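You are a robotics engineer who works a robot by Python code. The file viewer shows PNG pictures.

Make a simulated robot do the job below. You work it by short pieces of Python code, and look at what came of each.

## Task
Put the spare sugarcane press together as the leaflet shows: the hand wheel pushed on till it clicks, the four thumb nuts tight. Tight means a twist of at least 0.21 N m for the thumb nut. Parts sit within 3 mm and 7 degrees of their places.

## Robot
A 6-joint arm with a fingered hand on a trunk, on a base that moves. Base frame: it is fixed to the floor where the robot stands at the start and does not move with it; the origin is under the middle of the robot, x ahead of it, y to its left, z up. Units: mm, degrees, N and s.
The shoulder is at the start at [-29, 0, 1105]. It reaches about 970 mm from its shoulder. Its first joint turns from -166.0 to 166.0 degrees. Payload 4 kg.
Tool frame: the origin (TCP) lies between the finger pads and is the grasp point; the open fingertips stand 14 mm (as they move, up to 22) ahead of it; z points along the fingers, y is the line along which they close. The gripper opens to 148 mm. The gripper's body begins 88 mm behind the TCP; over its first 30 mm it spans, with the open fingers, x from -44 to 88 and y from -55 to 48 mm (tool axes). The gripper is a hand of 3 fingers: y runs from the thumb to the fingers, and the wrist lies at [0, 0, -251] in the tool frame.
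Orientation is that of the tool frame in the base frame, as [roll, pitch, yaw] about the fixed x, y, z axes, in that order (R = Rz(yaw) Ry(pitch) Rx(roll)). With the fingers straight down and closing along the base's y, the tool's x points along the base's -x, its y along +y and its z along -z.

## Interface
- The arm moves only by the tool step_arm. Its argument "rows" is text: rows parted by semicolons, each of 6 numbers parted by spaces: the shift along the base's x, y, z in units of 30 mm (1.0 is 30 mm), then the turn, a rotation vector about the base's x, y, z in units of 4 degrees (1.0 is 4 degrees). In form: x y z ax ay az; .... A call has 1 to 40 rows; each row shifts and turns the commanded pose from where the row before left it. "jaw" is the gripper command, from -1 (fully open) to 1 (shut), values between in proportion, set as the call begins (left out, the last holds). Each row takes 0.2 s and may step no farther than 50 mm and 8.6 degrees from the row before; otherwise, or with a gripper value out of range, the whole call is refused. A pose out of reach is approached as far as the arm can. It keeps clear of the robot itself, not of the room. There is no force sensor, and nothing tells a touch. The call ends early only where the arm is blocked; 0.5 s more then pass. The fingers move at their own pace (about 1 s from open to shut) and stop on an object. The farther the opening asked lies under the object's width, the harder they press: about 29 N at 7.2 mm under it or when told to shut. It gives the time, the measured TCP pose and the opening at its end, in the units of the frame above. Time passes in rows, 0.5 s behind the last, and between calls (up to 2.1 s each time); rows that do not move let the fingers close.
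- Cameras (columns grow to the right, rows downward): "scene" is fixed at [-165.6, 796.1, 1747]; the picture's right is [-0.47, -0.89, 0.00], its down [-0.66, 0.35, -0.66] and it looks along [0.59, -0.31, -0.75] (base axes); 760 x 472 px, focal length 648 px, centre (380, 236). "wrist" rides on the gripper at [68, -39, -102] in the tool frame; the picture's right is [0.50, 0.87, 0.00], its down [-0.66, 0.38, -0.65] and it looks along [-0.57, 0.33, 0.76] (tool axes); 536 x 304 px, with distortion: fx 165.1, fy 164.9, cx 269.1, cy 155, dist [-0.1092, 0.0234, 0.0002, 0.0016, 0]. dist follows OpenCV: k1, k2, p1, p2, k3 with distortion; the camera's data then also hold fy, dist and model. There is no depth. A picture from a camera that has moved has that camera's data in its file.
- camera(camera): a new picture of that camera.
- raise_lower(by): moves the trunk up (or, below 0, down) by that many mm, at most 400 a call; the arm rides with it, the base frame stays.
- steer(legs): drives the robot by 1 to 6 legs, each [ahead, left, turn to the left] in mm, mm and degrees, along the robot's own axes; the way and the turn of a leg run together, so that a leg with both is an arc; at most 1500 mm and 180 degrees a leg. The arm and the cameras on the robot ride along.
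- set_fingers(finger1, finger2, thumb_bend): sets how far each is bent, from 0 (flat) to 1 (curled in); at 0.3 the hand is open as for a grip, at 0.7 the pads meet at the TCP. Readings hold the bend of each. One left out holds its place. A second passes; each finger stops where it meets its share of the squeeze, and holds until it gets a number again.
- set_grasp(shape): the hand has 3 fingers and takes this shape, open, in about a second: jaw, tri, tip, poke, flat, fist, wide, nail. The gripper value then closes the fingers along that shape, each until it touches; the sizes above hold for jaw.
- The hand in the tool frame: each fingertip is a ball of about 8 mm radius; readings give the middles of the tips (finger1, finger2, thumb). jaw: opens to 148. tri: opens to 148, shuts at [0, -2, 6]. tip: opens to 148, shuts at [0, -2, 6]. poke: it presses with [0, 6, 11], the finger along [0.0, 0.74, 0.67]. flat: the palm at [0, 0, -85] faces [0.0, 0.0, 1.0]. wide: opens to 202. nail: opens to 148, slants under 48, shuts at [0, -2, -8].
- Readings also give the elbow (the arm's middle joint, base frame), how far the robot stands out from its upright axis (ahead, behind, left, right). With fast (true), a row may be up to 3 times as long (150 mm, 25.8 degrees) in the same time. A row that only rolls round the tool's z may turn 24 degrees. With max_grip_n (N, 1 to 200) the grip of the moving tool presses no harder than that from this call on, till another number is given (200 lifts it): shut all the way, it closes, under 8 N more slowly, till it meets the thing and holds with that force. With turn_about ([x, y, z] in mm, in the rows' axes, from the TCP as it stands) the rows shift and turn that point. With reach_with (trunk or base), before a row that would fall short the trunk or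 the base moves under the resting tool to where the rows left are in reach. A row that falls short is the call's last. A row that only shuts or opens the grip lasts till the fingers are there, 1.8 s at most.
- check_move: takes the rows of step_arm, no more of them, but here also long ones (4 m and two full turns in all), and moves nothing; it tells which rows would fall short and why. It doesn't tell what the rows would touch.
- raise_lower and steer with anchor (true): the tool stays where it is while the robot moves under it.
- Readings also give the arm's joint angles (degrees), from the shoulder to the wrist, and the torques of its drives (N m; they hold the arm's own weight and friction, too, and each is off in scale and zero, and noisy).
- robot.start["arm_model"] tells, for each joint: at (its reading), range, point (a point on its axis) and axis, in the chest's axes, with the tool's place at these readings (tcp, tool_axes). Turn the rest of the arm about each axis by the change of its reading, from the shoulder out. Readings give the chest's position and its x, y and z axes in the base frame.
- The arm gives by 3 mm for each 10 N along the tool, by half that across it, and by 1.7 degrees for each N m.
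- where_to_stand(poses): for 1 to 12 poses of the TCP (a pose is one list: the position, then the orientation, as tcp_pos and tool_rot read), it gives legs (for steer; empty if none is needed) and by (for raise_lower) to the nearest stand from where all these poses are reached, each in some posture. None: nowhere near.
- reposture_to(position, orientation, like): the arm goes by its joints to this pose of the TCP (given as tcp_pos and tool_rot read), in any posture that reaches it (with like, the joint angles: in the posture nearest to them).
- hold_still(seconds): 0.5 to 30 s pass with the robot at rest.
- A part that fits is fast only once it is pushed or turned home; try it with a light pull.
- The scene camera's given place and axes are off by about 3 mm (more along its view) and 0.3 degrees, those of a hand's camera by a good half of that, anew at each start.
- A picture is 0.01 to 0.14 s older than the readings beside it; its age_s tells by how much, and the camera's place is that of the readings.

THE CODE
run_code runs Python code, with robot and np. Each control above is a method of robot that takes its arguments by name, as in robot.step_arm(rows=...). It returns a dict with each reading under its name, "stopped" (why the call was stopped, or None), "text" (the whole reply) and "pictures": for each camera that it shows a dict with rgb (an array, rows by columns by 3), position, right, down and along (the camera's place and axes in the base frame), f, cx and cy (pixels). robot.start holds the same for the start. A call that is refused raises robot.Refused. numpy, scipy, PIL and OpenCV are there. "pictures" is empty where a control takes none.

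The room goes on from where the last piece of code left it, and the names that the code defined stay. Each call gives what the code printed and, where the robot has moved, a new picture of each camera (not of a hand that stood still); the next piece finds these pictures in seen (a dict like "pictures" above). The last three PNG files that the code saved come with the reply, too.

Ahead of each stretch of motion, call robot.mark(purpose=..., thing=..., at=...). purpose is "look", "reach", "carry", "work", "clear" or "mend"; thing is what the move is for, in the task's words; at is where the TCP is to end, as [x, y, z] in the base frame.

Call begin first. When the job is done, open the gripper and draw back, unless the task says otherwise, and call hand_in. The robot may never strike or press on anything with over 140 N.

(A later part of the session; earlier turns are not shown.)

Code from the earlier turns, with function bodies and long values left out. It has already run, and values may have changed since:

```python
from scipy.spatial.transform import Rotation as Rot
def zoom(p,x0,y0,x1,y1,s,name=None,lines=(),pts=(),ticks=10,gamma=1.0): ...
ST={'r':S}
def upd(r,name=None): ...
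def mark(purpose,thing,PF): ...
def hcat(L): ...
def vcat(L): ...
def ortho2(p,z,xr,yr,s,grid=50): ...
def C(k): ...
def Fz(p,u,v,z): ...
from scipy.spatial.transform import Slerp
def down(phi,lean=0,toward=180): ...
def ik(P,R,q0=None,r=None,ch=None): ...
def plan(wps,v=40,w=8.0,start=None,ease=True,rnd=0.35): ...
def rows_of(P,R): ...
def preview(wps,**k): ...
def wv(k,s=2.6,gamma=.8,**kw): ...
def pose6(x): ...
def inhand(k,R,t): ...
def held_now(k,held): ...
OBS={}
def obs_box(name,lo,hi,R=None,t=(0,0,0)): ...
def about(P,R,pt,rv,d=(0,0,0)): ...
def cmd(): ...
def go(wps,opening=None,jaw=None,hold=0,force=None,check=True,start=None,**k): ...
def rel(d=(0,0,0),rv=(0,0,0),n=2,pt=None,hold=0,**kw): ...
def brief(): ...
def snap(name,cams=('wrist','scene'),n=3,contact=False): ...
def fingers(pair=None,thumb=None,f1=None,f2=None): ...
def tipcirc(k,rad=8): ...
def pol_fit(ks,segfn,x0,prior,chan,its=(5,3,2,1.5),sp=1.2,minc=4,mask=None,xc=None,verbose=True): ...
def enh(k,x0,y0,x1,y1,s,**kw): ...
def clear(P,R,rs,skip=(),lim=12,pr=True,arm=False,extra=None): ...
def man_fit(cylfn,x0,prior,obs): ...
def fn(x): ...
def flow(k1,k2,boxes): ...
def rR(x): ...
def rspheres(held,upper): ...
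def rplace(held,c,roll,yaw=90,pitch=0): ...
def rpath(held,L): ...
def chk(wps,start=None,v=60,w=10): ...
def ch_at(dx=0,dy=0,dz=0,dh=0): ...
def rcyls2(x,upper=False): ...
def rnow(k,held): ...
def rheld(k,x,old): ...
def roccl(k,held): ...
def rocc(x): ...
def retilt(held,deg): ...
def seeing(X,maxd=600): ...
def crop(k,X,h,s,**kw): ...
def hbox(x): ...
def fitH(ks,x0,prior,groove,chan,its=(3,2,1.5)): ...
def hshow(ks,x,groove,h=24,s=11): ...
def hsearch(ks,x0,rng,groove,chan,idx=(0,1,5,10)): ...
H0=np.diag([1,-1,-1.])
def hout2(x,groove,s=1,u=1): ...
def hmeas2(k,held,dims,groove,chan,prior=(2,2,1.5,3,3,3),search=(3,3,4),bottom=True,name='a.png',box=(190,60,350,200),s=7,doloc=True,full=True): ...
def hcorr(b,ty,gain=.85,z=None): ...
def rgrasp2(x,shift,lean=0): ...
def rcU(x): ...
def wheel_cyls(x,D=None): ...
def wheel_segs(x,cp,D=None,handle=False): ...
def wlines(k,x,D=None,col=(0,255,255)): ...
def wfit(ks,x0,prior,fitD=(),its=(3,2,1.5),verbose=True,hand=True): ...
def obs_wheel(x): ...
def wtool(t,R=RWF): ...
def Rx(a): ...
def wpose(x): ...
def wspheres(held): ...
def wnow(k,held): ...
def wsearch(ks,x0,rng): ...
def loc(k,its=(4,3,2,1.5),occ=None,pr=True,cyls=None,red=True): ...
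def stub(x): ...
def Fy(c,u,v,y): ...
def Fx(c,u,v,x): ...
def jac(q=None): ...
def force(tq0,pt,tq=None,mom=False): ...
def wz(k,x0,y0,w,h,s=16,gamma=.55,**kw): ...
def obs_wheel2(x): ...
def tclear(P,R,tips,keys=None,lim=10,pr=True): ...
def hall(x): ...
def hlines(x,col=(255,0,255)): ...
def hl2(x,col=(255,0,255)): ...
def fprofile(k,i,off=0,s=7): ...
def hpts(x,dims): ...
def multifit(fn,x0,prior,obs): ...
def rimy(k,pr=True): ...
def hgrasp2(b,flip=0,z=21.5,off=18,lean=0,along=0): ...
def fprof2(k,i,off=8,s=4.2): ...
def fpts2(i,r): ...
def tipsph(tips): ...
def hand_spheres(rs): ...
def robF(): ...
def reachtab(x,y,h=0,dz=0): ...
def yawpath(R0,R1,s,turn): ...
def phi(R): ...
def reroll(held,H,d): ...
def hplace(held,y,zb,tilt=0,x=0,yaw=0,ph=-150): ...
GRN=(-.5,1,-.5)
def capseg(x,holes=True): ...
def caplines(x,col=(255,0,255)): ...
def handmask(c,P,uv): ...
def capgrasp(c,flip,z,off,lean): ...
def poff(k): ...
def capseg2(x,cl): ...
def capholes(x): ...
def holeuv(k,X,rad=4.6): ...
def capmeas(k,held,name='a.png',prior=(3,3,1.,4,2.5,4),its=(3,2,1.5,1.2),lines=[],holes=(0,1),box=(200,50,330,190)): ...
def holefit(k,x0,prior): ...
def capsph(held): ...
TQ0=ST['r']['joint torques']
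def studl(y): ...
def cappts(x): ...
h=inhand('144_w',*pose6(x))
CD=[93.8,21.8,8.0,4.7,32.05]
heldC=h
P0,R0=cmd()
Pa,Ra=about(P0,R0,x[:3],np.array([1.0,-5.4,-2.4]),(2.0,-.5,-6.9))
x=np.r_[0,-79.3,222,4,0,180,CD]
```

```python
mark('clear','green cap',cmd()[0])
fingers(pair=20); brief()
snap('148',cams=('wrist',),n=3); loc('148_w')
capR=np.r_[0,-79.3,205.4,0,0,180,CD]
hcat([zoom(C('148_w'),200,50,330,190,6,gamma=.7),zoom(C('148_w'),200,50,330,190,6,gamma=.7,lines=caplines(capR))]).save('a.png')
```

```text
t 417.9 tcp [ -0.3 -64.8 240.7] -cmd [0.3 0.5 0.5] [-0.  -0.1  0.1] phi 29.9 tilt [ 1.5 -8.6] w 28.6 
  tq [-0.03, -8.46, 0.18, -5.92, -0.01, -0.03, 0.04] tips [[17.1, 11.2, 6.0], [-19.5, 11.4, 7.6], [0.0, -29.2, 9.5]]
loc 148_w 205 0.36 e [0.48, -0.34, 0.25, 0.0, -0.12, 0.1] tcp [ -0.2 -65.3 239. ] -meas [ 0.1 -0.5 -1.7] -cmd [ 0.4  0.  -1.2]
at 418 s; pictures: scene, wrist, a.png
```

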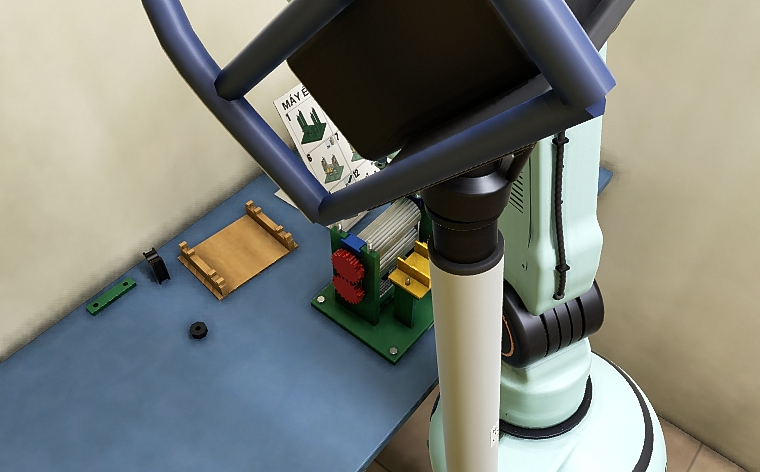

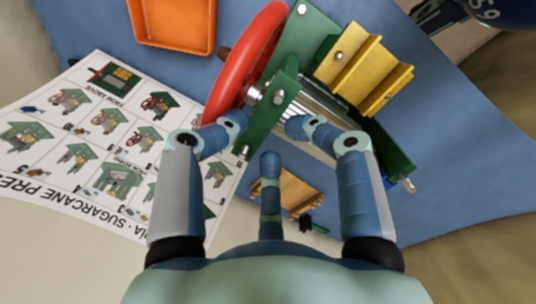

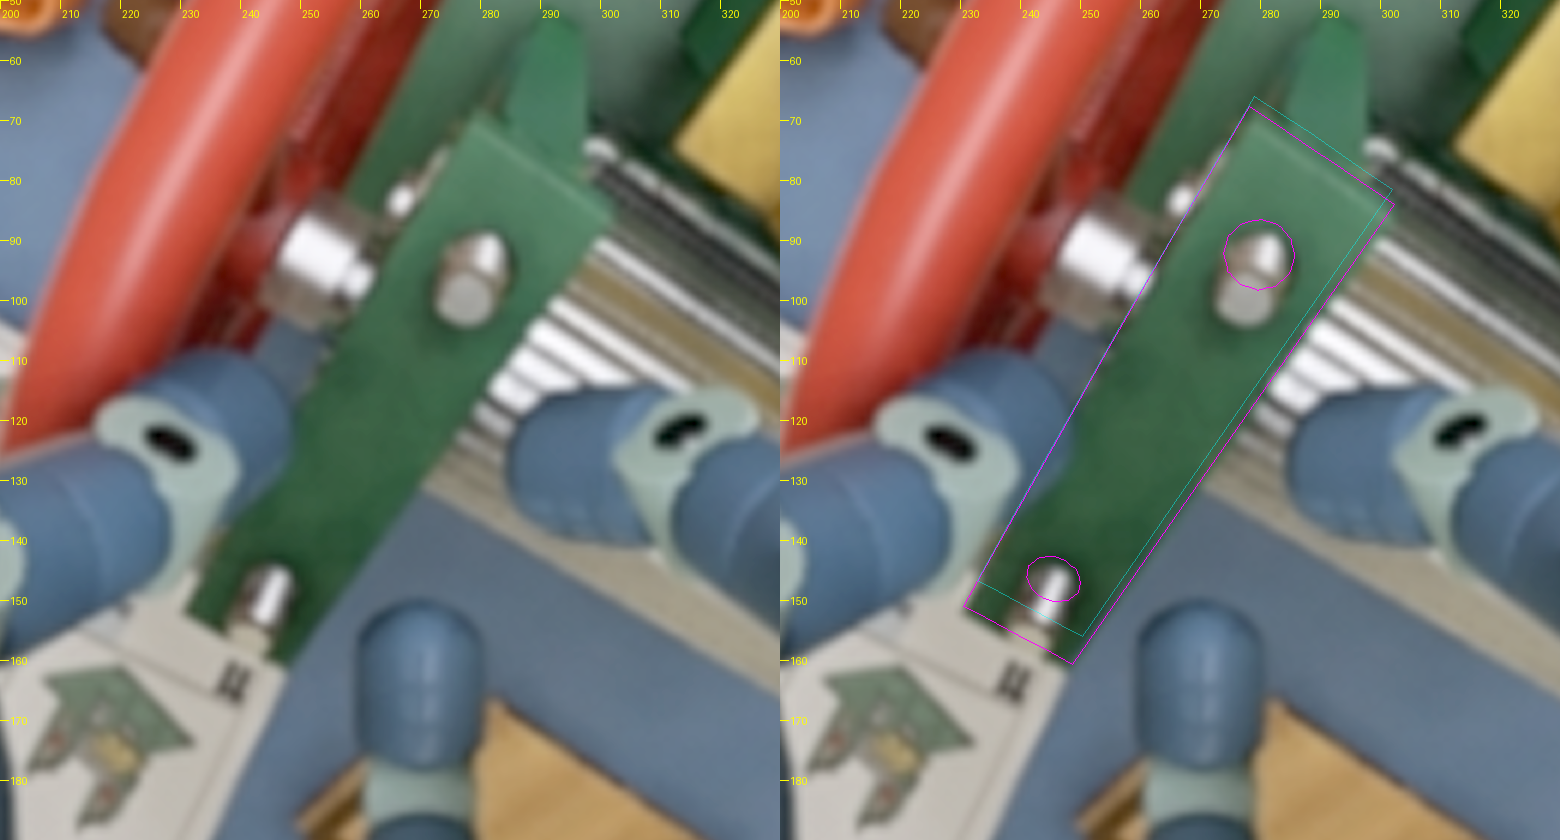

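```python
obs_box('capR',(-47,-90.2,205.4),(47,-68.4,213.4))
print(OBS['blacksp'],OBS['backwall'])
cB=np.r_[379.8,343.8,0,0,0,88.9,CD]
def capdrag(c,z,lean):
    R=down(c[5]-150); a=np.cross([0,0,1.],R[:,1]); R=Rot.from_rotvec(np.radians(-lean)*a).as_matrix()@R
    return np.array([c[0],c[1],z])-R@[0,18.5,6],R
Pd,Rd=capdrag(cB,14.5,5); print(Pd)
for nm,(P_,R_,rs) in dict(drag0=(Pd,Rd,(37,37,25)),drag1=(Pd+[-55,0,0],Rd,(37,37,25)),pinch=capgrasp(cB+np.r_[-55,np.zeros(10)],0,16,17,4)+((9,9,43),)).items():
    print(nm,P_,ik(P_,R_,[-20,60,0,50,0,60,20]),end=' '); clear(P_,R_,rs,lim=25,arm=False)
P0,R0=cmd(); Rm=Slerp([0,1],Rot.from_matrix([R0,Rd]))
wps=[(P0+[0,10,40],R0,22),(np.array([70,60,290.]),Rm(.3).as_matrix()),(np.array([290,310,170.]),Rm(.9).as_matrix()),(Pd+[-12,0,42],Rd,30)]
P,R=plan(wps,start=cmd(),v=48,w=8.3,rnd=.25); clear(P[2:],R[2:],37,lim=30,arm=True); preview(wps,start=cmd(),v=48,w=8.3,rnd=.25)
P,R=plan(wps+[(Pd,Rd,20)],start=cmd(),v=48,w=8.3,rnd=.25); print(robot.check_move(rows='; '.join(rows_of(P,R)))['text'])
```

```text
('cyl', array([340., 250.,   0.]), array([340., 250.,  58.]), 24) ('box', array([  417., -1000.,  -700.]), array([ 600., 1000., 1500.]), array([[1., 0., 0.],
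       [0., 1., 0.],
       [0., 0., 1.]]), array([0., 0., 0.]))
[360.9 344.2  18.9]
drag0 [360.9 344.2  18.9] (array([-20.2,  69.2,   0. ,  39.5,  -5.5,  58.7,  23.5]), 7.901818332948859e-10) clear: [('table', -0.9, 'thd', 0), ('backwall', 16.4, 'body', 0)]
drag1 [305.9 344.2  18.9] (array([-21.8,  58.3,   0. ,  63.5,  -7.1,  45.8,  27.2]), 1.3640890569376288e-09) clear: [('table', -0.9, 'thd', 0), ('blacksp', 10.3, 'f2p', 0)]
pinch [342.3 343.5  14.8] (array([-19.5,  79.3,   0. ,  18.6,  -1.5,  77.7,  20.7]), 4.043929408616186e-13) clear: [('table', -3.0, 'f1d', 0), ('backwall', 18.2, 'body', 0)]
clear: [('whrim', 6.8, 'thd', 0), ('studRF', 28.2, 'f1d', 0), ('backwall', 28.4, 'body', 17), ('blacksp', 28.4, 'f2d', 16), ('studRB', 29.1, 'f2d', 0)]
19 rows; qmin [ -20.7   -6.7    0.    47.9   -6.4   38.5 -109.9] qmax [ 24.6  61.8   0.  131.5  -5.6  57.6  24.2] end [-20.7  61.8   0.   47.9  -5.7  57.6  24.2] err 0.0
every row is in reach
fingertips at the last pose, as now bent (base frame): [[682.0, 916.0, 772.0], [696.0, 881.0, 771.0], [652.0, 884.0, 765.0]]
at 418 s; pictures: scene, wrist
```

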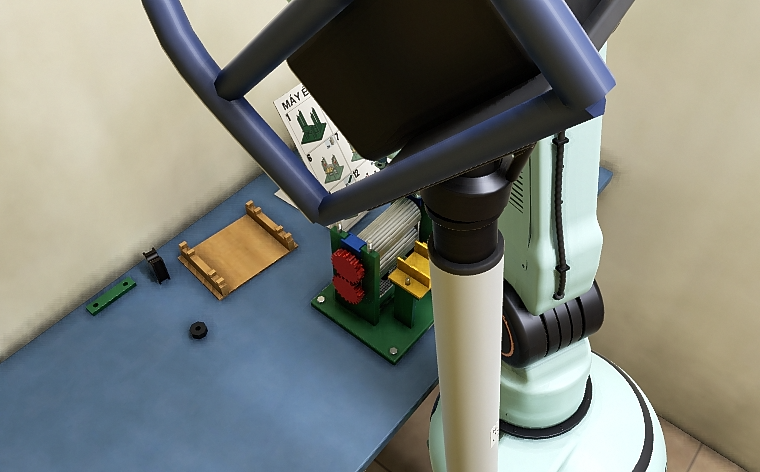

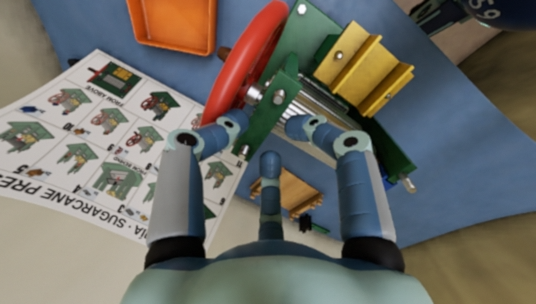

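```python
Pd,Rd=capdrag(cB,14.5,3)
mark('clear','green cap',P0+[0,14,36])
go([(P0+[0,14,36],R0,22)])
Rm=Slerp([0,1],Rot.from_matrix([R0,Rd]))
wps=[(np.array([70,60,295.]),Rm(.3).as_matrix()),(np.array([290,320,170.]),Rm(.9).as_matrix()),(Pd+[-12,2,38],Rd,30)]
P,R=plan(wps,start=cmd(),v=48,w=8.3,rnd=.25); clear(P,R,37,lim=30,arm=True)
mark('reach','green cap',wps[-1][0])
go(wps,v=48,w=8.3,rnd=.25,opening=58); brief()
snap('149')
c=pol_fit(['149_w'],capseg,cB,[4,4,1,.3,.3,3,.1,.1,.1,.3,.1],GRN,its=(4,3,2,1.5,1.2),mask=handmask)
wv('149_w',lines=caplines(c)+tipcirc('149_w')).save('a.png')
```

```text
clear: [('whrim', 23.8, 'thd', 0), ('backwall', 24.7, 'body', 18), ('blacksp', 29.0, 'f2d', 17)]
t 423.0 tcp [347.1 346.   56.2] -cmd [-1.9 -0.2 -1.3] [ 0.1 -0.2 -0.1] phi -61.2 tilt [3.2 0. ] w 57.2 
  tq [-1.41, -24.76, 0.19, -7.25, 0.01, 0.14, 0.09] tips [[31.8, 18.8, 5.7], [-32.3, 18.8, 5.9], [0.2, -37.1, 6.0]]
fit [377.01 342.78   1.16  -0.2   -0.13  88.88  93.8   21.93   8.01   3.76  32.01] [(174, 0.31)]
at 423 s; pictures: scene, wrist, a.png
```

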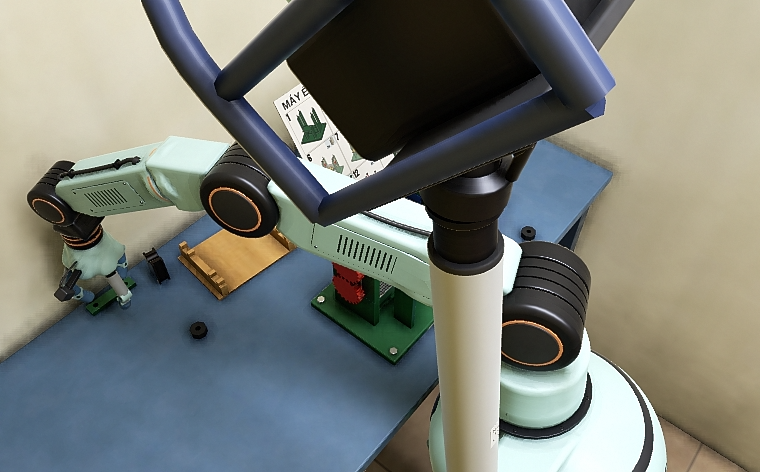

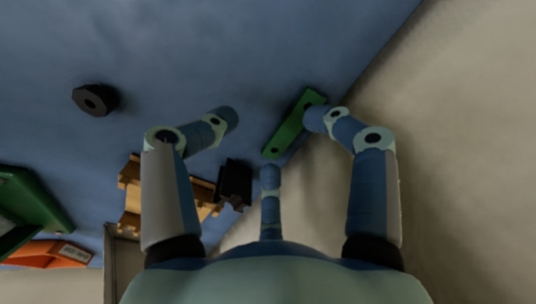

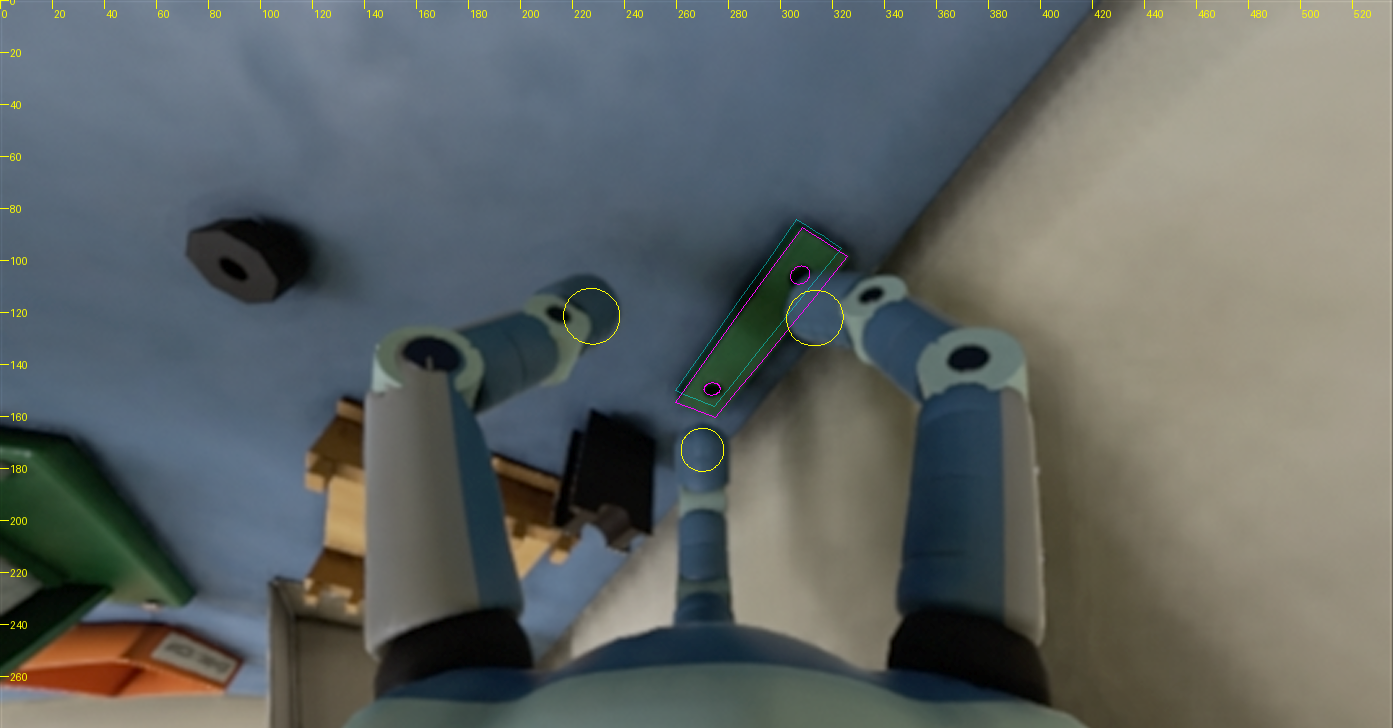

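```python
dP=poff('149_w'); print(dP)
Pd,Rd=capdrag(c,15.5,3); Pd=Pd-dP+[-.7,0,0]
mark('reach','green cap',Pd)
go([(Pd+[0,0,14],Rd,14),(Pd+[0,0,5],Rd,6)]); TQ0=ST['r']['joint torques']; brief()
snap('150',cams=('wrist',),n=2)
c2=pol_fit(['150_w'],capseg,c,[4,4,1,.3,.3,3,.1,.1,.1,.3,.1],GRN,its=(3,2,1.5,1.2),mask=handmask); h=inhand('150_w',*pose6(c2)); print(np.array([[32,0,8],[-32,0,8]])@h[0].T+h[1])
zoom(C('150_w'),220,70,360,200,6,gamma=.6,lines=caplines(c2)+tipcirc('150_w')).save('a.png')
```

```text
[-0.7  0.3 -0.8]
t 424.3 tcp [356.6 341.6  24.5] -cmd [-1.6 -1.2 -1.8] [0.2 0.1 0.1] phi -61.0 tilt [2.9 0.1] w 57.2 
  tq [-2.1, -25.63, 0.2, -6.86, 0.03, -0.07, 0.05] tips [[31.8, 18.8, 5.7], [-32.3, 18.8, 5.9], [0.2, -37.1, 6.0]]
fit [376.69 343.77   1.36  -0.3   -0.19  88.64  93.8   21.98   8.01   3.84  32.01] [(76, 0.25)]
[[ 33.3  18.4  16.6]
 [-30.7  18.   16.7]]
at 424 s; pictures: scene, wrist, a.png
```

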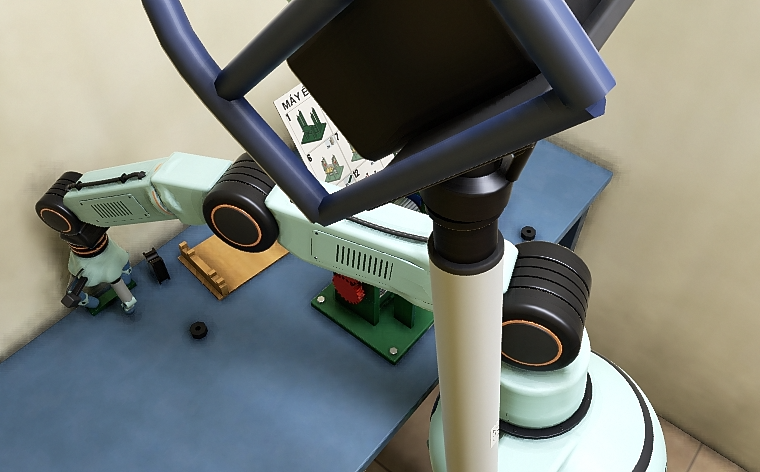

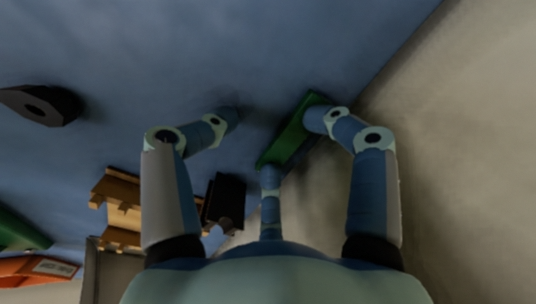

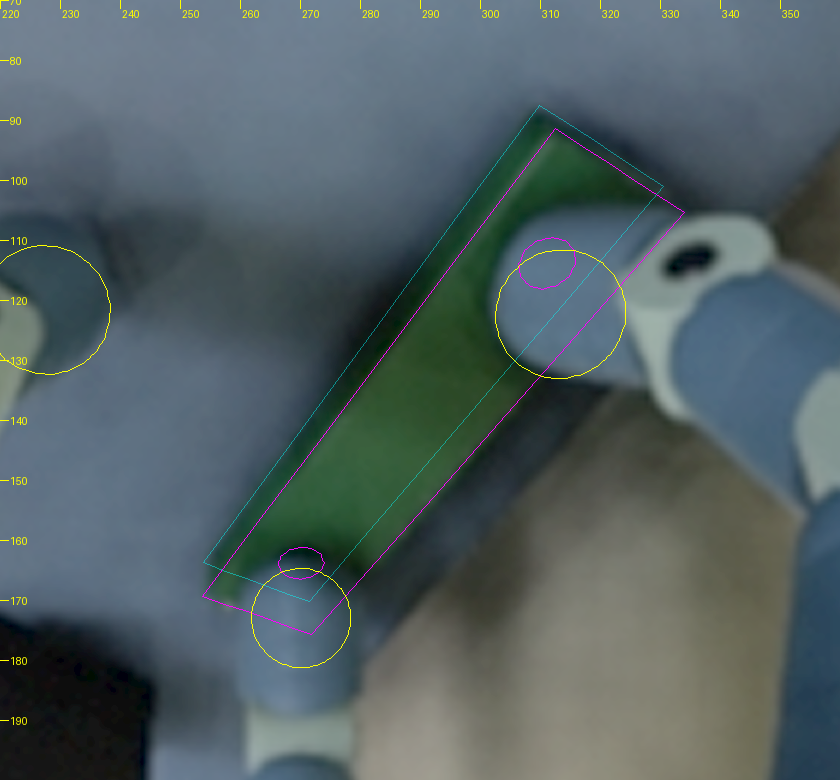

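```python
mark('work','green cap',cmd()[0]+[-72,10,-6])
rel((0,1,-5.8),n=2); brief(); force(TQ0,(377,344,8))
P0,R0=cmd()
go([(P0+[-72,10,0],R0,14)]); brief(); force(TQ0,(305,354,8))
snap('151',n=2)
c3=pol_fit(['151_w'],capseg,c2+np.r_[-70,10,np.zeros(9)],[6,6,1,.3,.3,5,.1,.1,.1,.3,.1],GRN,its=(5,3,2,1.5,1.2),mask=handmask)
zoom(C('151_w'),220,70,360,200,6,gamma=.6,lines=caplines(c3)+tipcirc('151_w')).save('a.png')
```

```text
t 425.0 tcp [358.1 343.6  22.6] -cmd [-0.1 -0.3  2.1] [ 0.2 -0.4  0.1] phi -61.0 tilt [3.4 0.1] w 57.3 
  tq [-2.03, -21.81, 0.17, -5.36, 0.15, -0.19, 0.06] tips [[30.5, 18.1, 6.5], [-31.9, 18.7, 6.2], [0.2, -37.1, 6.0]]
force [-1.  -0.6  5.6] moment  res [ 0.2  0.2 -0.3  0.2  0.   0.6]
t 427.1 tcp [287.4 352.8  22.6] -cmd [ 1.2 -1.1  2.1] [ 0.2 -0.7  0.1] phi -61.1 tilt [3.7 0.1] w 58.0 
  tq [-2.63, -17.79, 0.27, -2.69, 0.63, 0.85, -0.01] tips [[30.5, 18.1, 6.5], [-31.9, 18.7, 6.2], [0.2, -37.1, 6.0]]
force [ 3.1 -1.2 10.2] moment  res [ 1.4  0.2 -0.6  0.8  0.2 -1.1]
fit [305.74 353.41   0.2   -0.27  -0.26  88.32  93.79  21.96   8.     3.84  32.01] [(90, 0.22)]
at 427 s; pictures: scene, wrist, a.png
```

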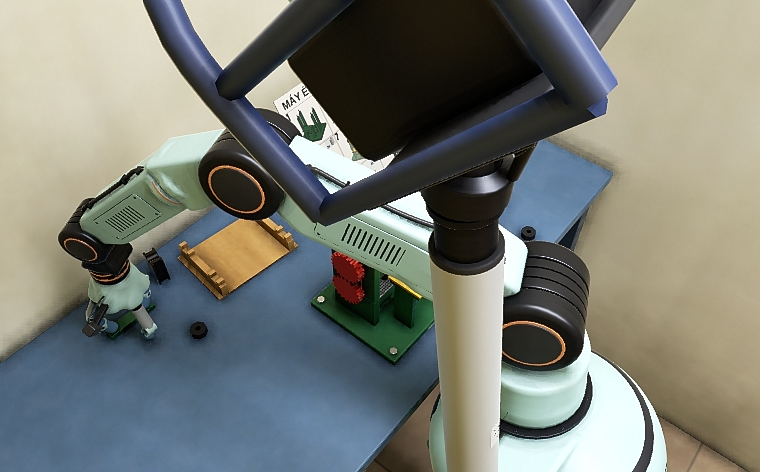

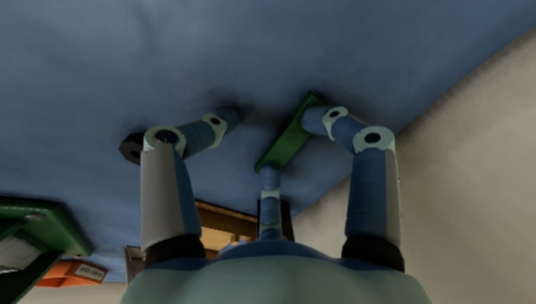

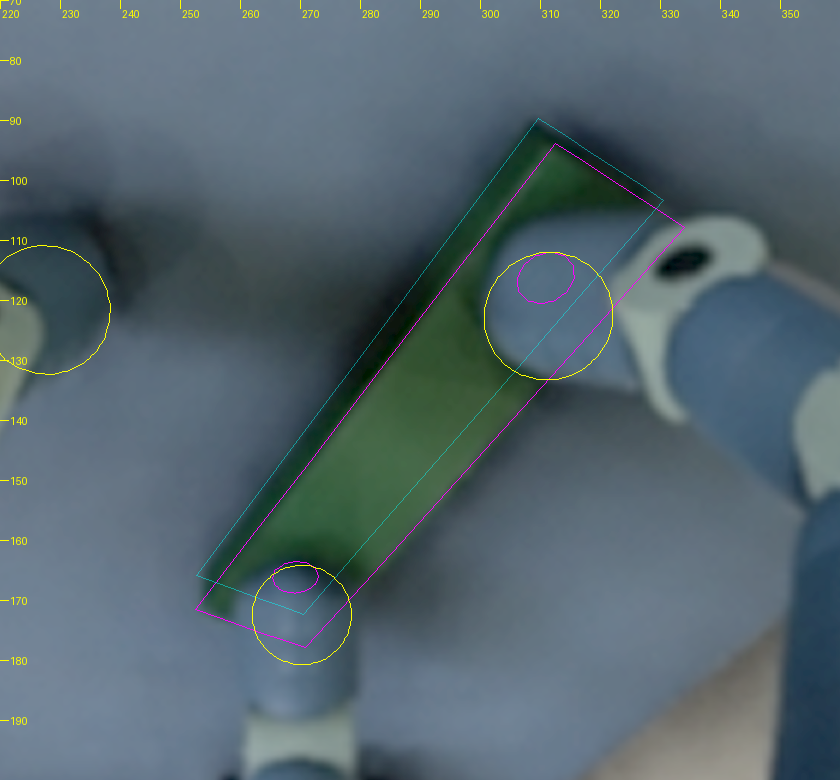

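```python
dP=poff('151_w')*[1,1,0]*.5+[0,0,-1]; print(dP)
Pg,Rg=capgrasp(c3,0,18,15,3); Pg=Pg-dP
P0,R0=cmd(); print(ik(Pg,Rg)[0]); clear(Pg,Rg,(37,37,37),lim=25)
mark('reach','green cap',Pg)
go([(P0+[0,0,12],R0,10),(Pg+[0,0,12],Rg,16)],w=4,rnd=.2)
fingers(pair=15,thumb=39); brief(); TQ0=ST['r']['joint torques']
snap('152',cams=('wrist',),n=3)
c4=pol_fit(['152_w'],capseg,c3,[4,4,1.5,.3,.3,3,.1,.1,.1,.3,.1],GRN,its=(4,3,2,1.5,1.2),mask=handmask); c4=holefit('152_w',c4,[5,5,3,.1,.1,5]); h=inhand('152_w',*pose6(c4)); print(h[1],Rot.from_matrix(h[0]).as_euler('xyz',degrees=True))
zoom(C('152_w'),200,40,340,190,6,gamma=.6,lines=caplines(c4)).save('a.png')
```

```text
[ 0.4 -0.2 -1. ]
[-21.   68.8   0.   40.5  -2.1  65.4  23.3]
clear: [('table', -0.3, 'f1d', 0), ('blacksp', 18.9, 'f2p', 0)]
t 430.0 tcp [320.6 351.5  29.4] -cmd [-0.2 -1.7 -0.8] [ 0.1 -0.3  0.2] phi -61.5 tilt [-2.7  0.2] w 40.5 
  tq [-1.9, -24.69, 0.25, -6.94, 0.11, 0.11, 0.04] tips [[20.4, 11.1, 8.3], [-19.8, 12.6, 8.1], [-0.1, -39.5, 6.6]]
fit [304.74 352.93   2.6   -0.32  -0.56  88.33  93.77  22.12   8.01   4.12  31.99] [(216, 0.17)]
fit [304.8 352.5   1.9  -0.3  -0.6  88.4] [ 0. -0. -0.  0.]
[ -0.6 -14.9  28.4] [177.    0.5   0. ]
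at 430 s; pictures: scene, wrist, a.png
```

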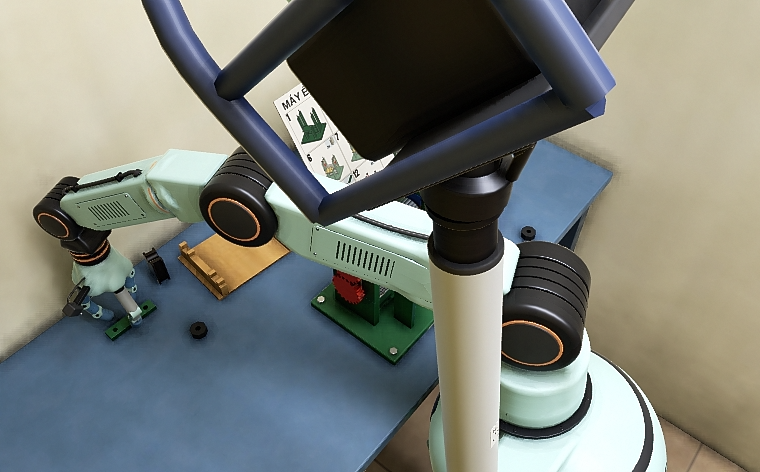

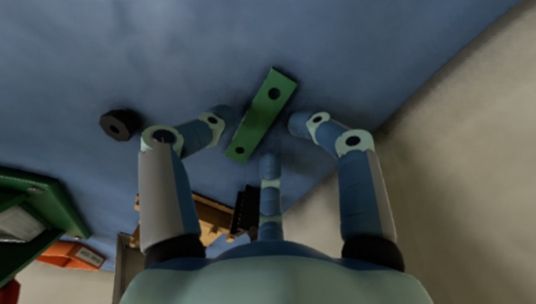

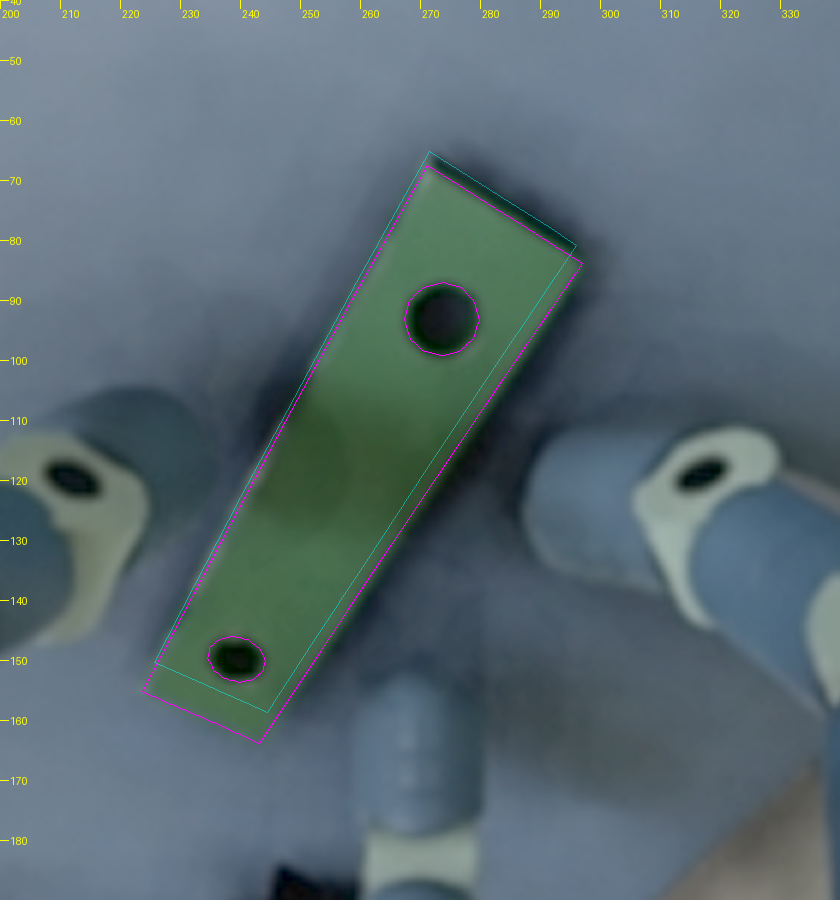

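```python
go([(cmd()[0]+[0,-.5,-13.4],None)],v=5,hold=1); brief(); f=force(TQ0,(320,353,0))
if f[2]<7 and abs(ST['r']['fingertips'][0][0])<15.5:
    fingers(thumb=12); brief(); force(TQ0,(320,353,0))
    mark('carry','green cap',(0,70,228))
    go([(cmd()[0]+[0,0,18],None)],v=8); brief()
    snap('153',cams=('wrist',),n=4)
    c,h=capmeas('153_w',(Rx(-3)@H0,np.array([0,-10,17.])),its=(5,4,3,2,1.5,1.2))
```

```text
t 431.7 tcp [322.1 351.3  18. ] -cmd [ 1.3 -1.4  1.2] [ 0.1 -0.3  0.2] phi -61.5 tilt [-2.7  0.2] w 33.3 
  tq [-1.9, -24.51, 0.15, -6.59, 0.14, 0.13, 0.03] tips [[12.4, 7.5, 6.0], [-13.3, 8.4, 6.0], [-0.1, -39.5, 6.6]]
force [ 0.2 -0.1  0.4] moment  res [ 0.1 -0.3  0.5  0.1 -0.1 -0.3]
t 433.0 tcp [320.7 352.8  18.7] -cmd [-0.1  0.1  1.9] [ 0.2 -0.3  0.2] phi -61.5 tilt [-2.7  0.3] w 22.9 
  tq [-1.32, -23.36, 0.19, -6.91, -0.06, -0.37, 0.01] tips [[13.3, 8.8, 5.9], [-13.3, 9.3, 5.8], [-0.2, -25.9, 10.5]]
force [-1.8 -0.   2.7] moment  res [ 0.1  0.2 -0.3  0.   0.1 -0.9]
t 434.1 tcp [321.1 352.1  34.2] -cmd [ 0.3 -0.6 -0.6] [ 0.2 -0.3  0.2] phi -61.5 tilt [-2.7  0.3] w 21.5 
  tq [-1.91, -25.14, 0.16, -7.64, 0.15, 0.21, 0.01] tips [[12.9, 7.1, 7.7], [-13.9, 7.8, 6.7], [-0.4, -26.8, 10.5]]
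fit [309.98 351.15  17.33   0.39  -2.72  88.43  93.8   21.8    8.     4.7   32.05] [(124, 0.2)]
holes resid [[0.76, -1.6], [0.48, -0.26]]
in hand [ -1.5 -10.1  17.7] [177.7   2.6  -0.1]
at 434 s; pictures: scene, wrist, a.png
```

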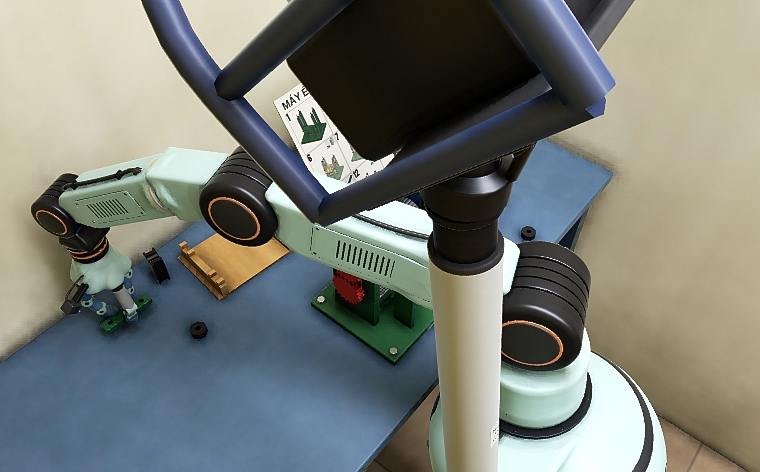

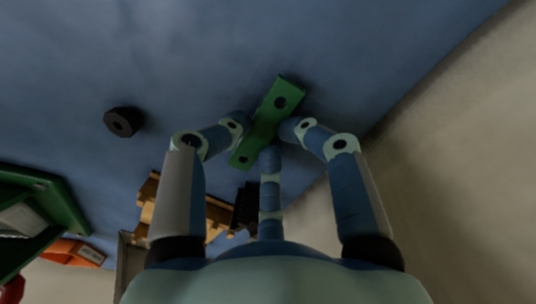

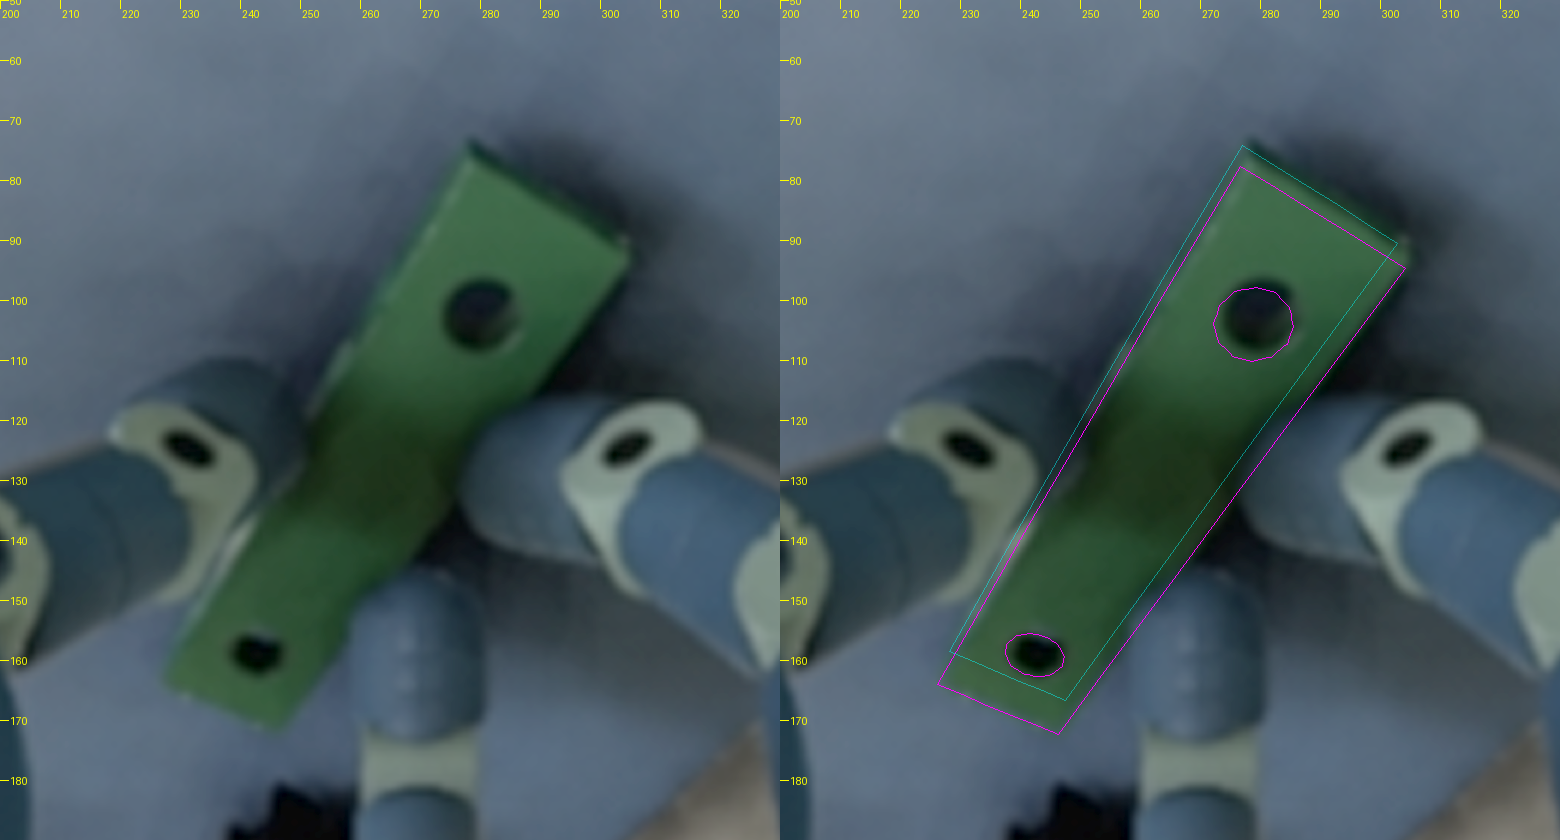

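```python
x=np.r_[held_now('153_w',(Rx(-2.5)@H0,np.array([-.6,-9.8,18.]))),CD]; x=holefit('153_w',x,[5,5,3,.1,.1,5]); heldC=inhand('153_w',*pose6(x)); print(heldC[1],Rot.from_matrix(heldC[0]).as_euler('xyz',degrees=True))
tips=ST['r']['fingertips']
P1,R1=hplace(heldC,79.,236.5,0)
P0,R0=cmd(); Rm=Slerp([0,1],Rot.from_matrix([R0,R1]))
wps=[(P0+[-20,0,45],Rm(.05).as_matrix(),22),(np.array([110,200,270.]),Rm(.7).as_matrix(),38),(np.array([8,85,278.]),R1,30),(P1,R1,12)]
P,R=plan(wps,start=cmd(),v=40,w=8.3,rnd=.3); clear(P,R,tips,lim=30,arm=True,extra=capsph(heldC)); preview(wps,start=cmd(),v=40,w=8.3,rnd=.3)
mark('carry','green cap',P1)
go(wps,v=40,w=8.3,rnd=.3); brief()
snap('154',n=6); loc('154_w'); TQ0=ST['r']['joint torques']
x=np.r_[held_now('154_w',heldC),CD]; print(x[:6])
vcat([hcat([enh('154_w',260,65,310,115,14,ticks=5,lines=caplines(x)+studl(79.)),enh('154_w',215,135,265,185,14,ticks=5,lines=caplines(x)+studl(79.))]),crop('154_s',(0,79,225),34,12,gamma=.7,lines=caplines(x)+studl(79.))]).save('a.png')
```

```text
fit [310.4 351.   15.6   0.2  -0.1  88.2] [ 0.  -0.1 -0.   0.1]
[-1.6 -9.6 19.3] [177.5   0.    0.2]
clear: [('studLB', 5.3, 'held', 20), ('studLF', 5.3, 'held', 20), ('table', 14.3, 'thd', 0), ('blacksp', 29.4, 'f2p', 0), ('blL', 29.9, 'thd', 20)]
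20 rows; qmin [-21.5  -8.2   0.   41.8  -2.1  46.5  23.3] qmax [  8.8  66.8   0.  132.6   5.2  66.1  81.5] end [  8.8  -7.1   0.  132.6   5.2  46.5  77.4] err 0.0
t 438.6 tcp [  0.3  68.7 255.5] -cmd [-1.4  0.1  0.1] [0.1 0.1 0.2] phi -149.6 tilt [-0.1  2.6] w 17.3 
  tq [-0.82, -7.46, 0.19, -5.9, 0.09, -0.06, 0.06] tips [[13.6, 8.3, 6.6], [-13.2, 7.6, 6.1], [-0.2, -21.4, 7.6]]
loc 154_w 261 0.3 e [-0.48, 0.19, 0.43, 0.07, -0.08, 0.13] tcp [  0.9  68.3 253.9] -meas [ 0.7 -0.4 -1.6] -cmd [-0.7 -0.2 -1.5]
[ -0.8  78.8 235.    0.    0.2   0.5]
at 439 s; pictures: scene, wrist, a.png
```

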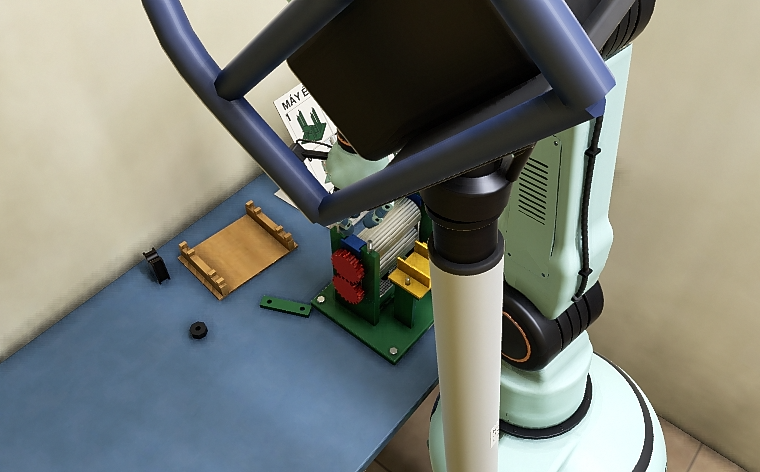

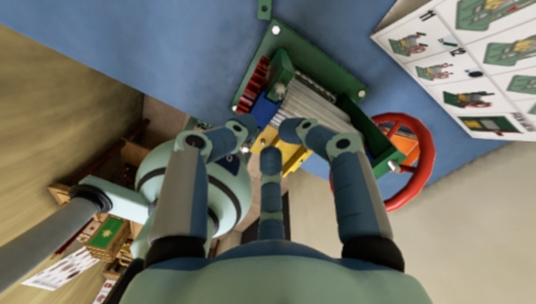

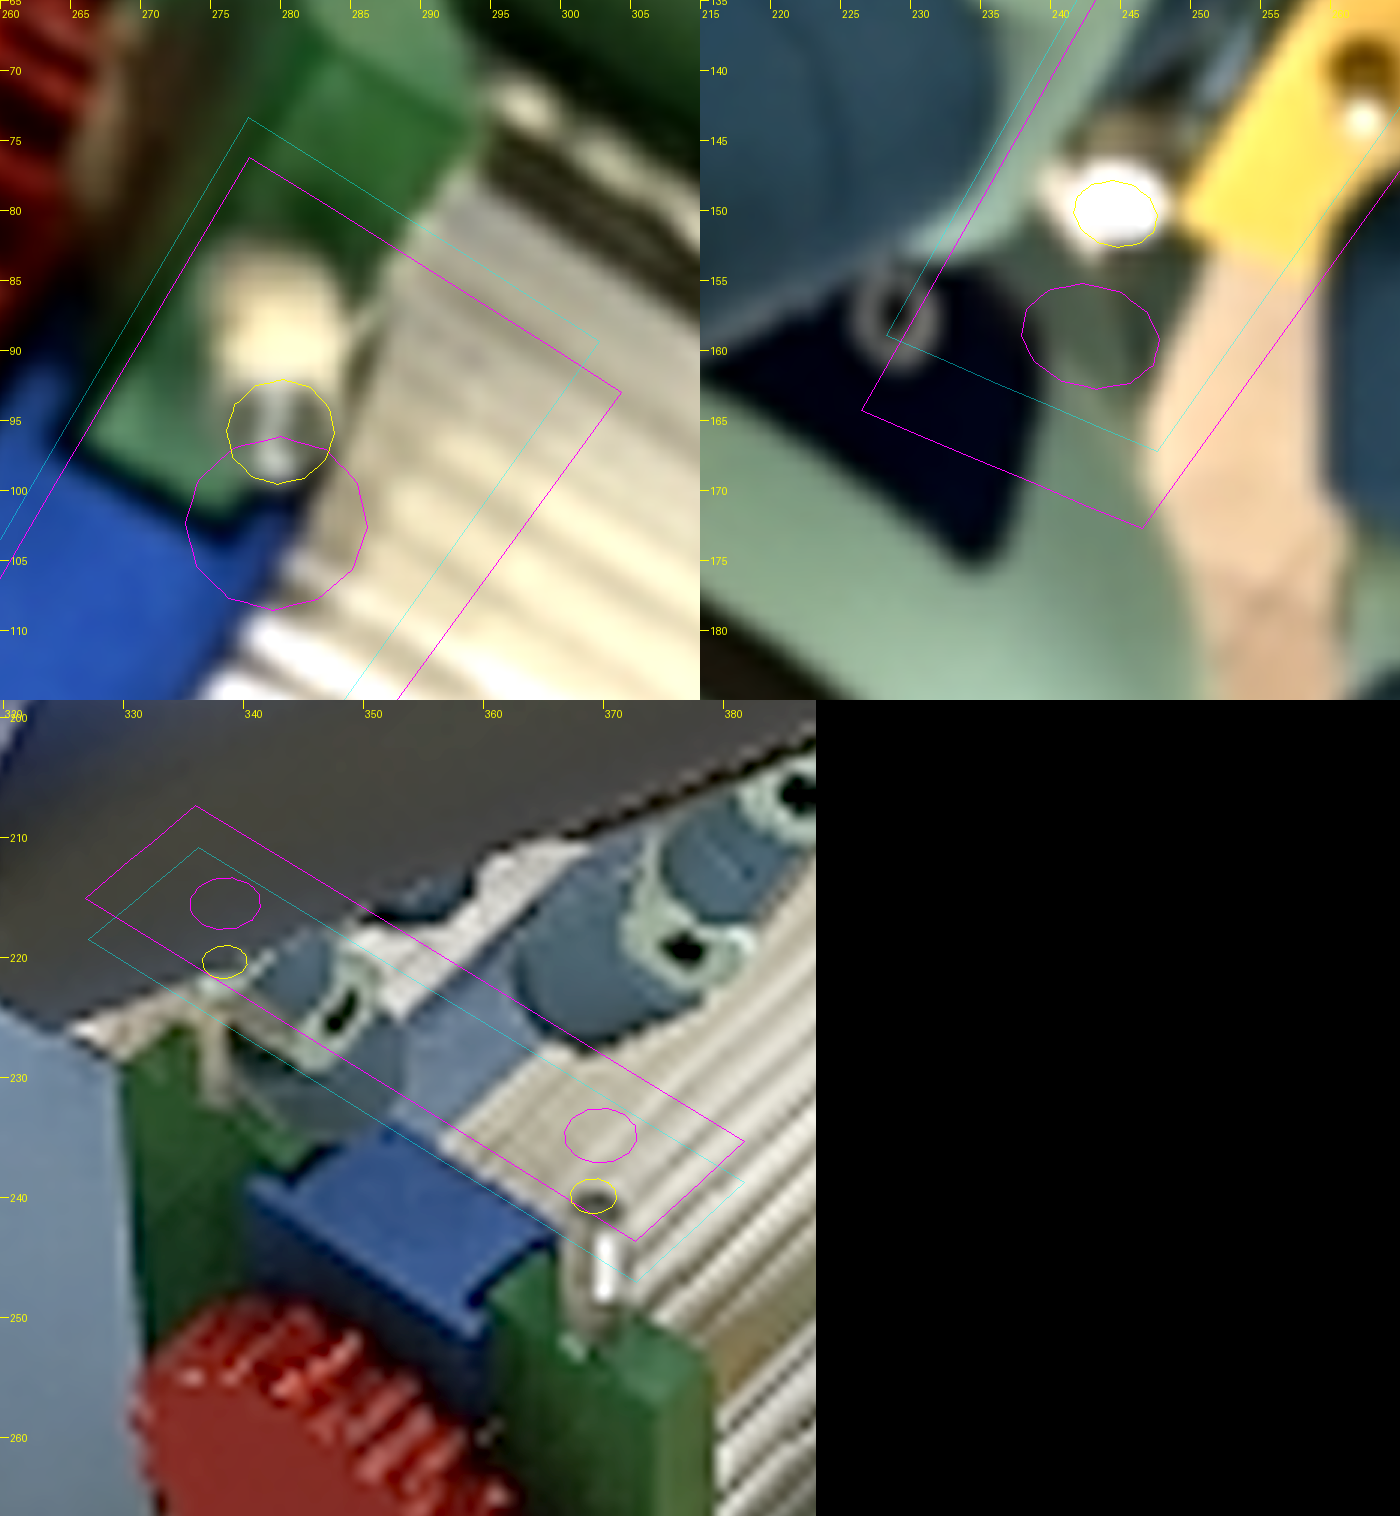

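```python
p=C('154_s'); print(Fz(p,270,302.5,8),Fz(p,302,310,8))
a,b_=Fz(p,270,302.5,8),Fz(p,302,310,8); m=(a+b_)/2; d=a-b_
cC=pol_fit(['154_s'],capseg,np.r_[m[:2],0,0,0,np.degrees(np.arctan2(d[1],d[0])),CD],[4,4,.1,.1,.1,5,.1,.1,.1,.3,.1],GRN,its=(3,2,1.5,1.2))
hcat([crop('154_s',cC[:3],45,9,lines=caplines(cC)),ortho2(p,8,(40,170),(90,230),6,10)]).save('a.png')
flow('133_s','154_s',[(180,200,300,290),(140,245,175,285),(186,318,212,342),(330,248,358,270)])
```

```text
[135.8 167.    8. ] [ 78.7 141.3   8. ]
fit [110.5  152.7    0.01  -0.03  -0.05  25.55  93.89  21.94   8.01   4.17  32.03] [(240, 0.1)]
[(-0.02, 0.01, 0.997), (0.0, -0.02, 0.999), (0.02, -0.03, 0.999), (-0.02, 0.03, 0.818)]
at 439 s; pictures: a.png
```

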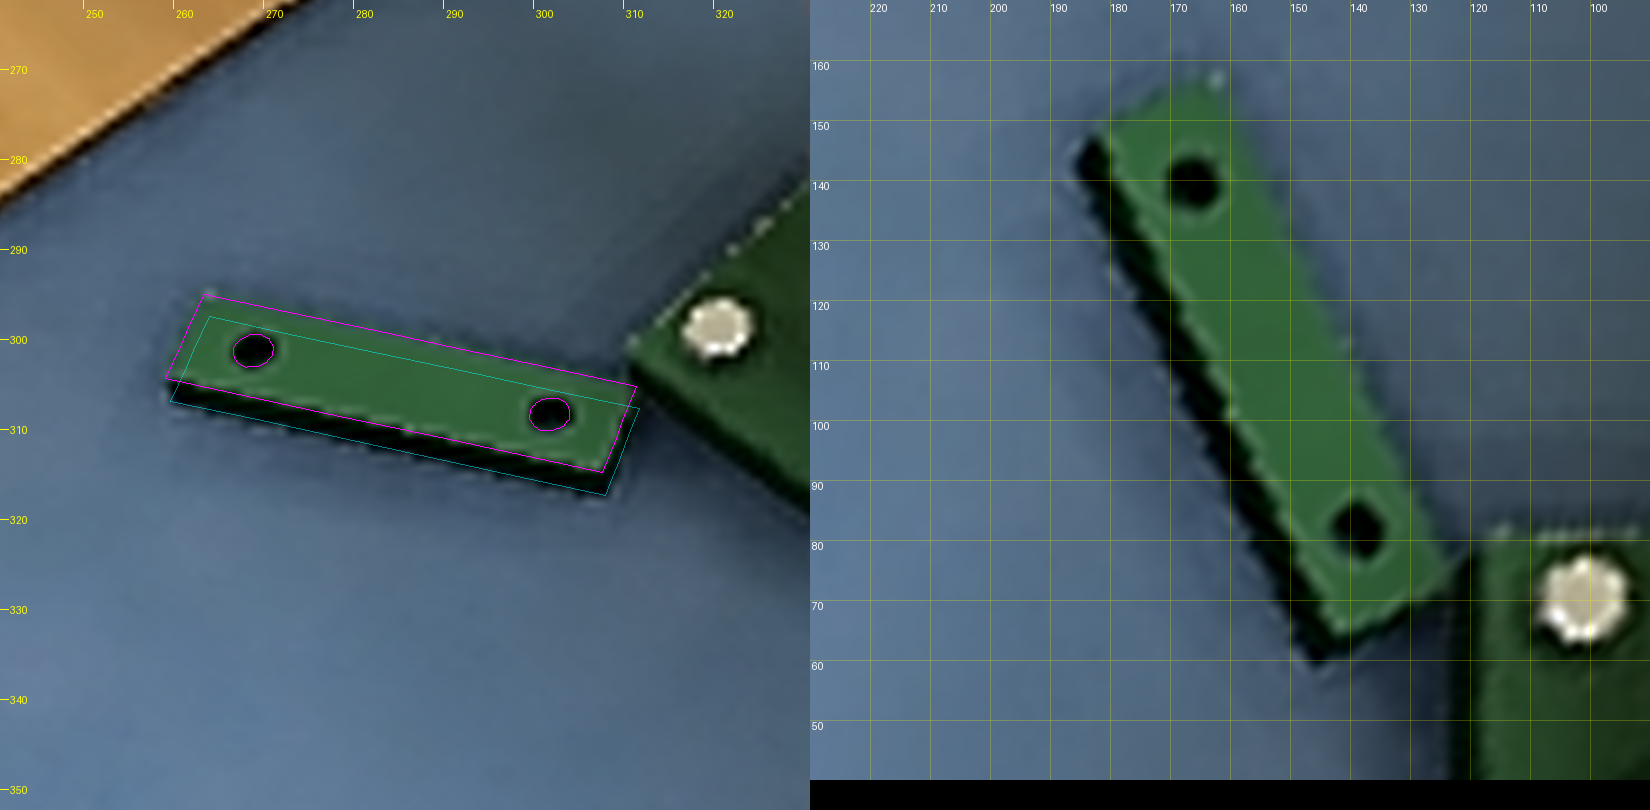

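```python
Rg=down(cC[5]-150); Pg=np.r_[cC[:2],0]+Rg[:,1]*6+[0,0,42]
mark('mend','green cap',Pg)
r=upd(robot.set_grasp(shape='nail')); brief()
P0,R0=cmd(); Rm=Slerp([0,1],Rot.from_matrix([R0,Rg]))
wps=[(np.array([70,115,268.]),Rm(.5).as_matrix()),(np.array([118,152,200.]),Rg),(Pg,Rg,35)]
P,R=plan(wps,start=cmd(),v=35,w=8.3,rnd=.3); clear(P,R,30,lim=25,arm=True); clear(P[:4],R[:4],82,lim=25)
go(wps,v=35,w=8.3,rnd=.3,opening=34,force=200); brief()
snap('155',n=3); loc('155_w')
c=pol_fit(['155_w'],capseg,cC,[4,4,1.5,.3,.3,3,.1,.1,.1,.3,.1],GRN,its=(4,3,2,1.5,1.2),mask=handmask)
hcat([zoom(C('155_w'),150,30,390,200,4,gamma=.7,lines=caplines(c)+tipcirc('155_w')),fprof2('155_w',0,s=5),fprof2('155_w',2,s=5)]).save('a.png')
```

```text
t 439.5 tcp [  0.4  69.1 255.4] -cmd [-1.2  0.5  0. ] [0.1 0.1 0.3] phi -149.5 tilt [-0.1  2.6] w 138.7 
  tq [-0.41, -7.56, 0.29, -6.03, 0.14, 0.04, 0.02] tips [[69.0, 40.0, 7.4], [-68.6, 39.9, 6.9], [-0.2, -81.2, 5.6]]
clear: [('studLB', 14.2, 'f2d', 3), ('base', 17.5, 'f2d', 12), ('studLF', 18.1, 'f2d', 0), ('table', 24.5, 'f1d', 12)]
clear: []
t 442.7 tcp [113.8 148.5  41.5] -cmd [ 0.7  1.2 -0.5] [-0.  -0.  -0.1] phi -124.5 tilt [ 0. -0.] w 33.7 
  tq [-1.14, -16.65, 0.25, -3.69, 0.05, -0.05, 0.06] tips [[21.1, 12.3, -7.7], [-21.8, 12.3, -7.8], [0.6, -25.0, -7.8]]
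loc 155_w 79 0.21 e [0.42, -0.62, -0.06, -0.07, -0.08, 0.05] tcp [114.5 149.8  40.7] -meas [ 0.8  1.3 -0.8] -cmd [ 1.4  2.5 -1.3]
fit [112.27 153.78   1.48  -0.13  -0.17  25.68  93.89  22.04   8.02   4.2   31.98] [(175, 0.2)]
at 443 s; pictures: scene, wrist, a.png
```

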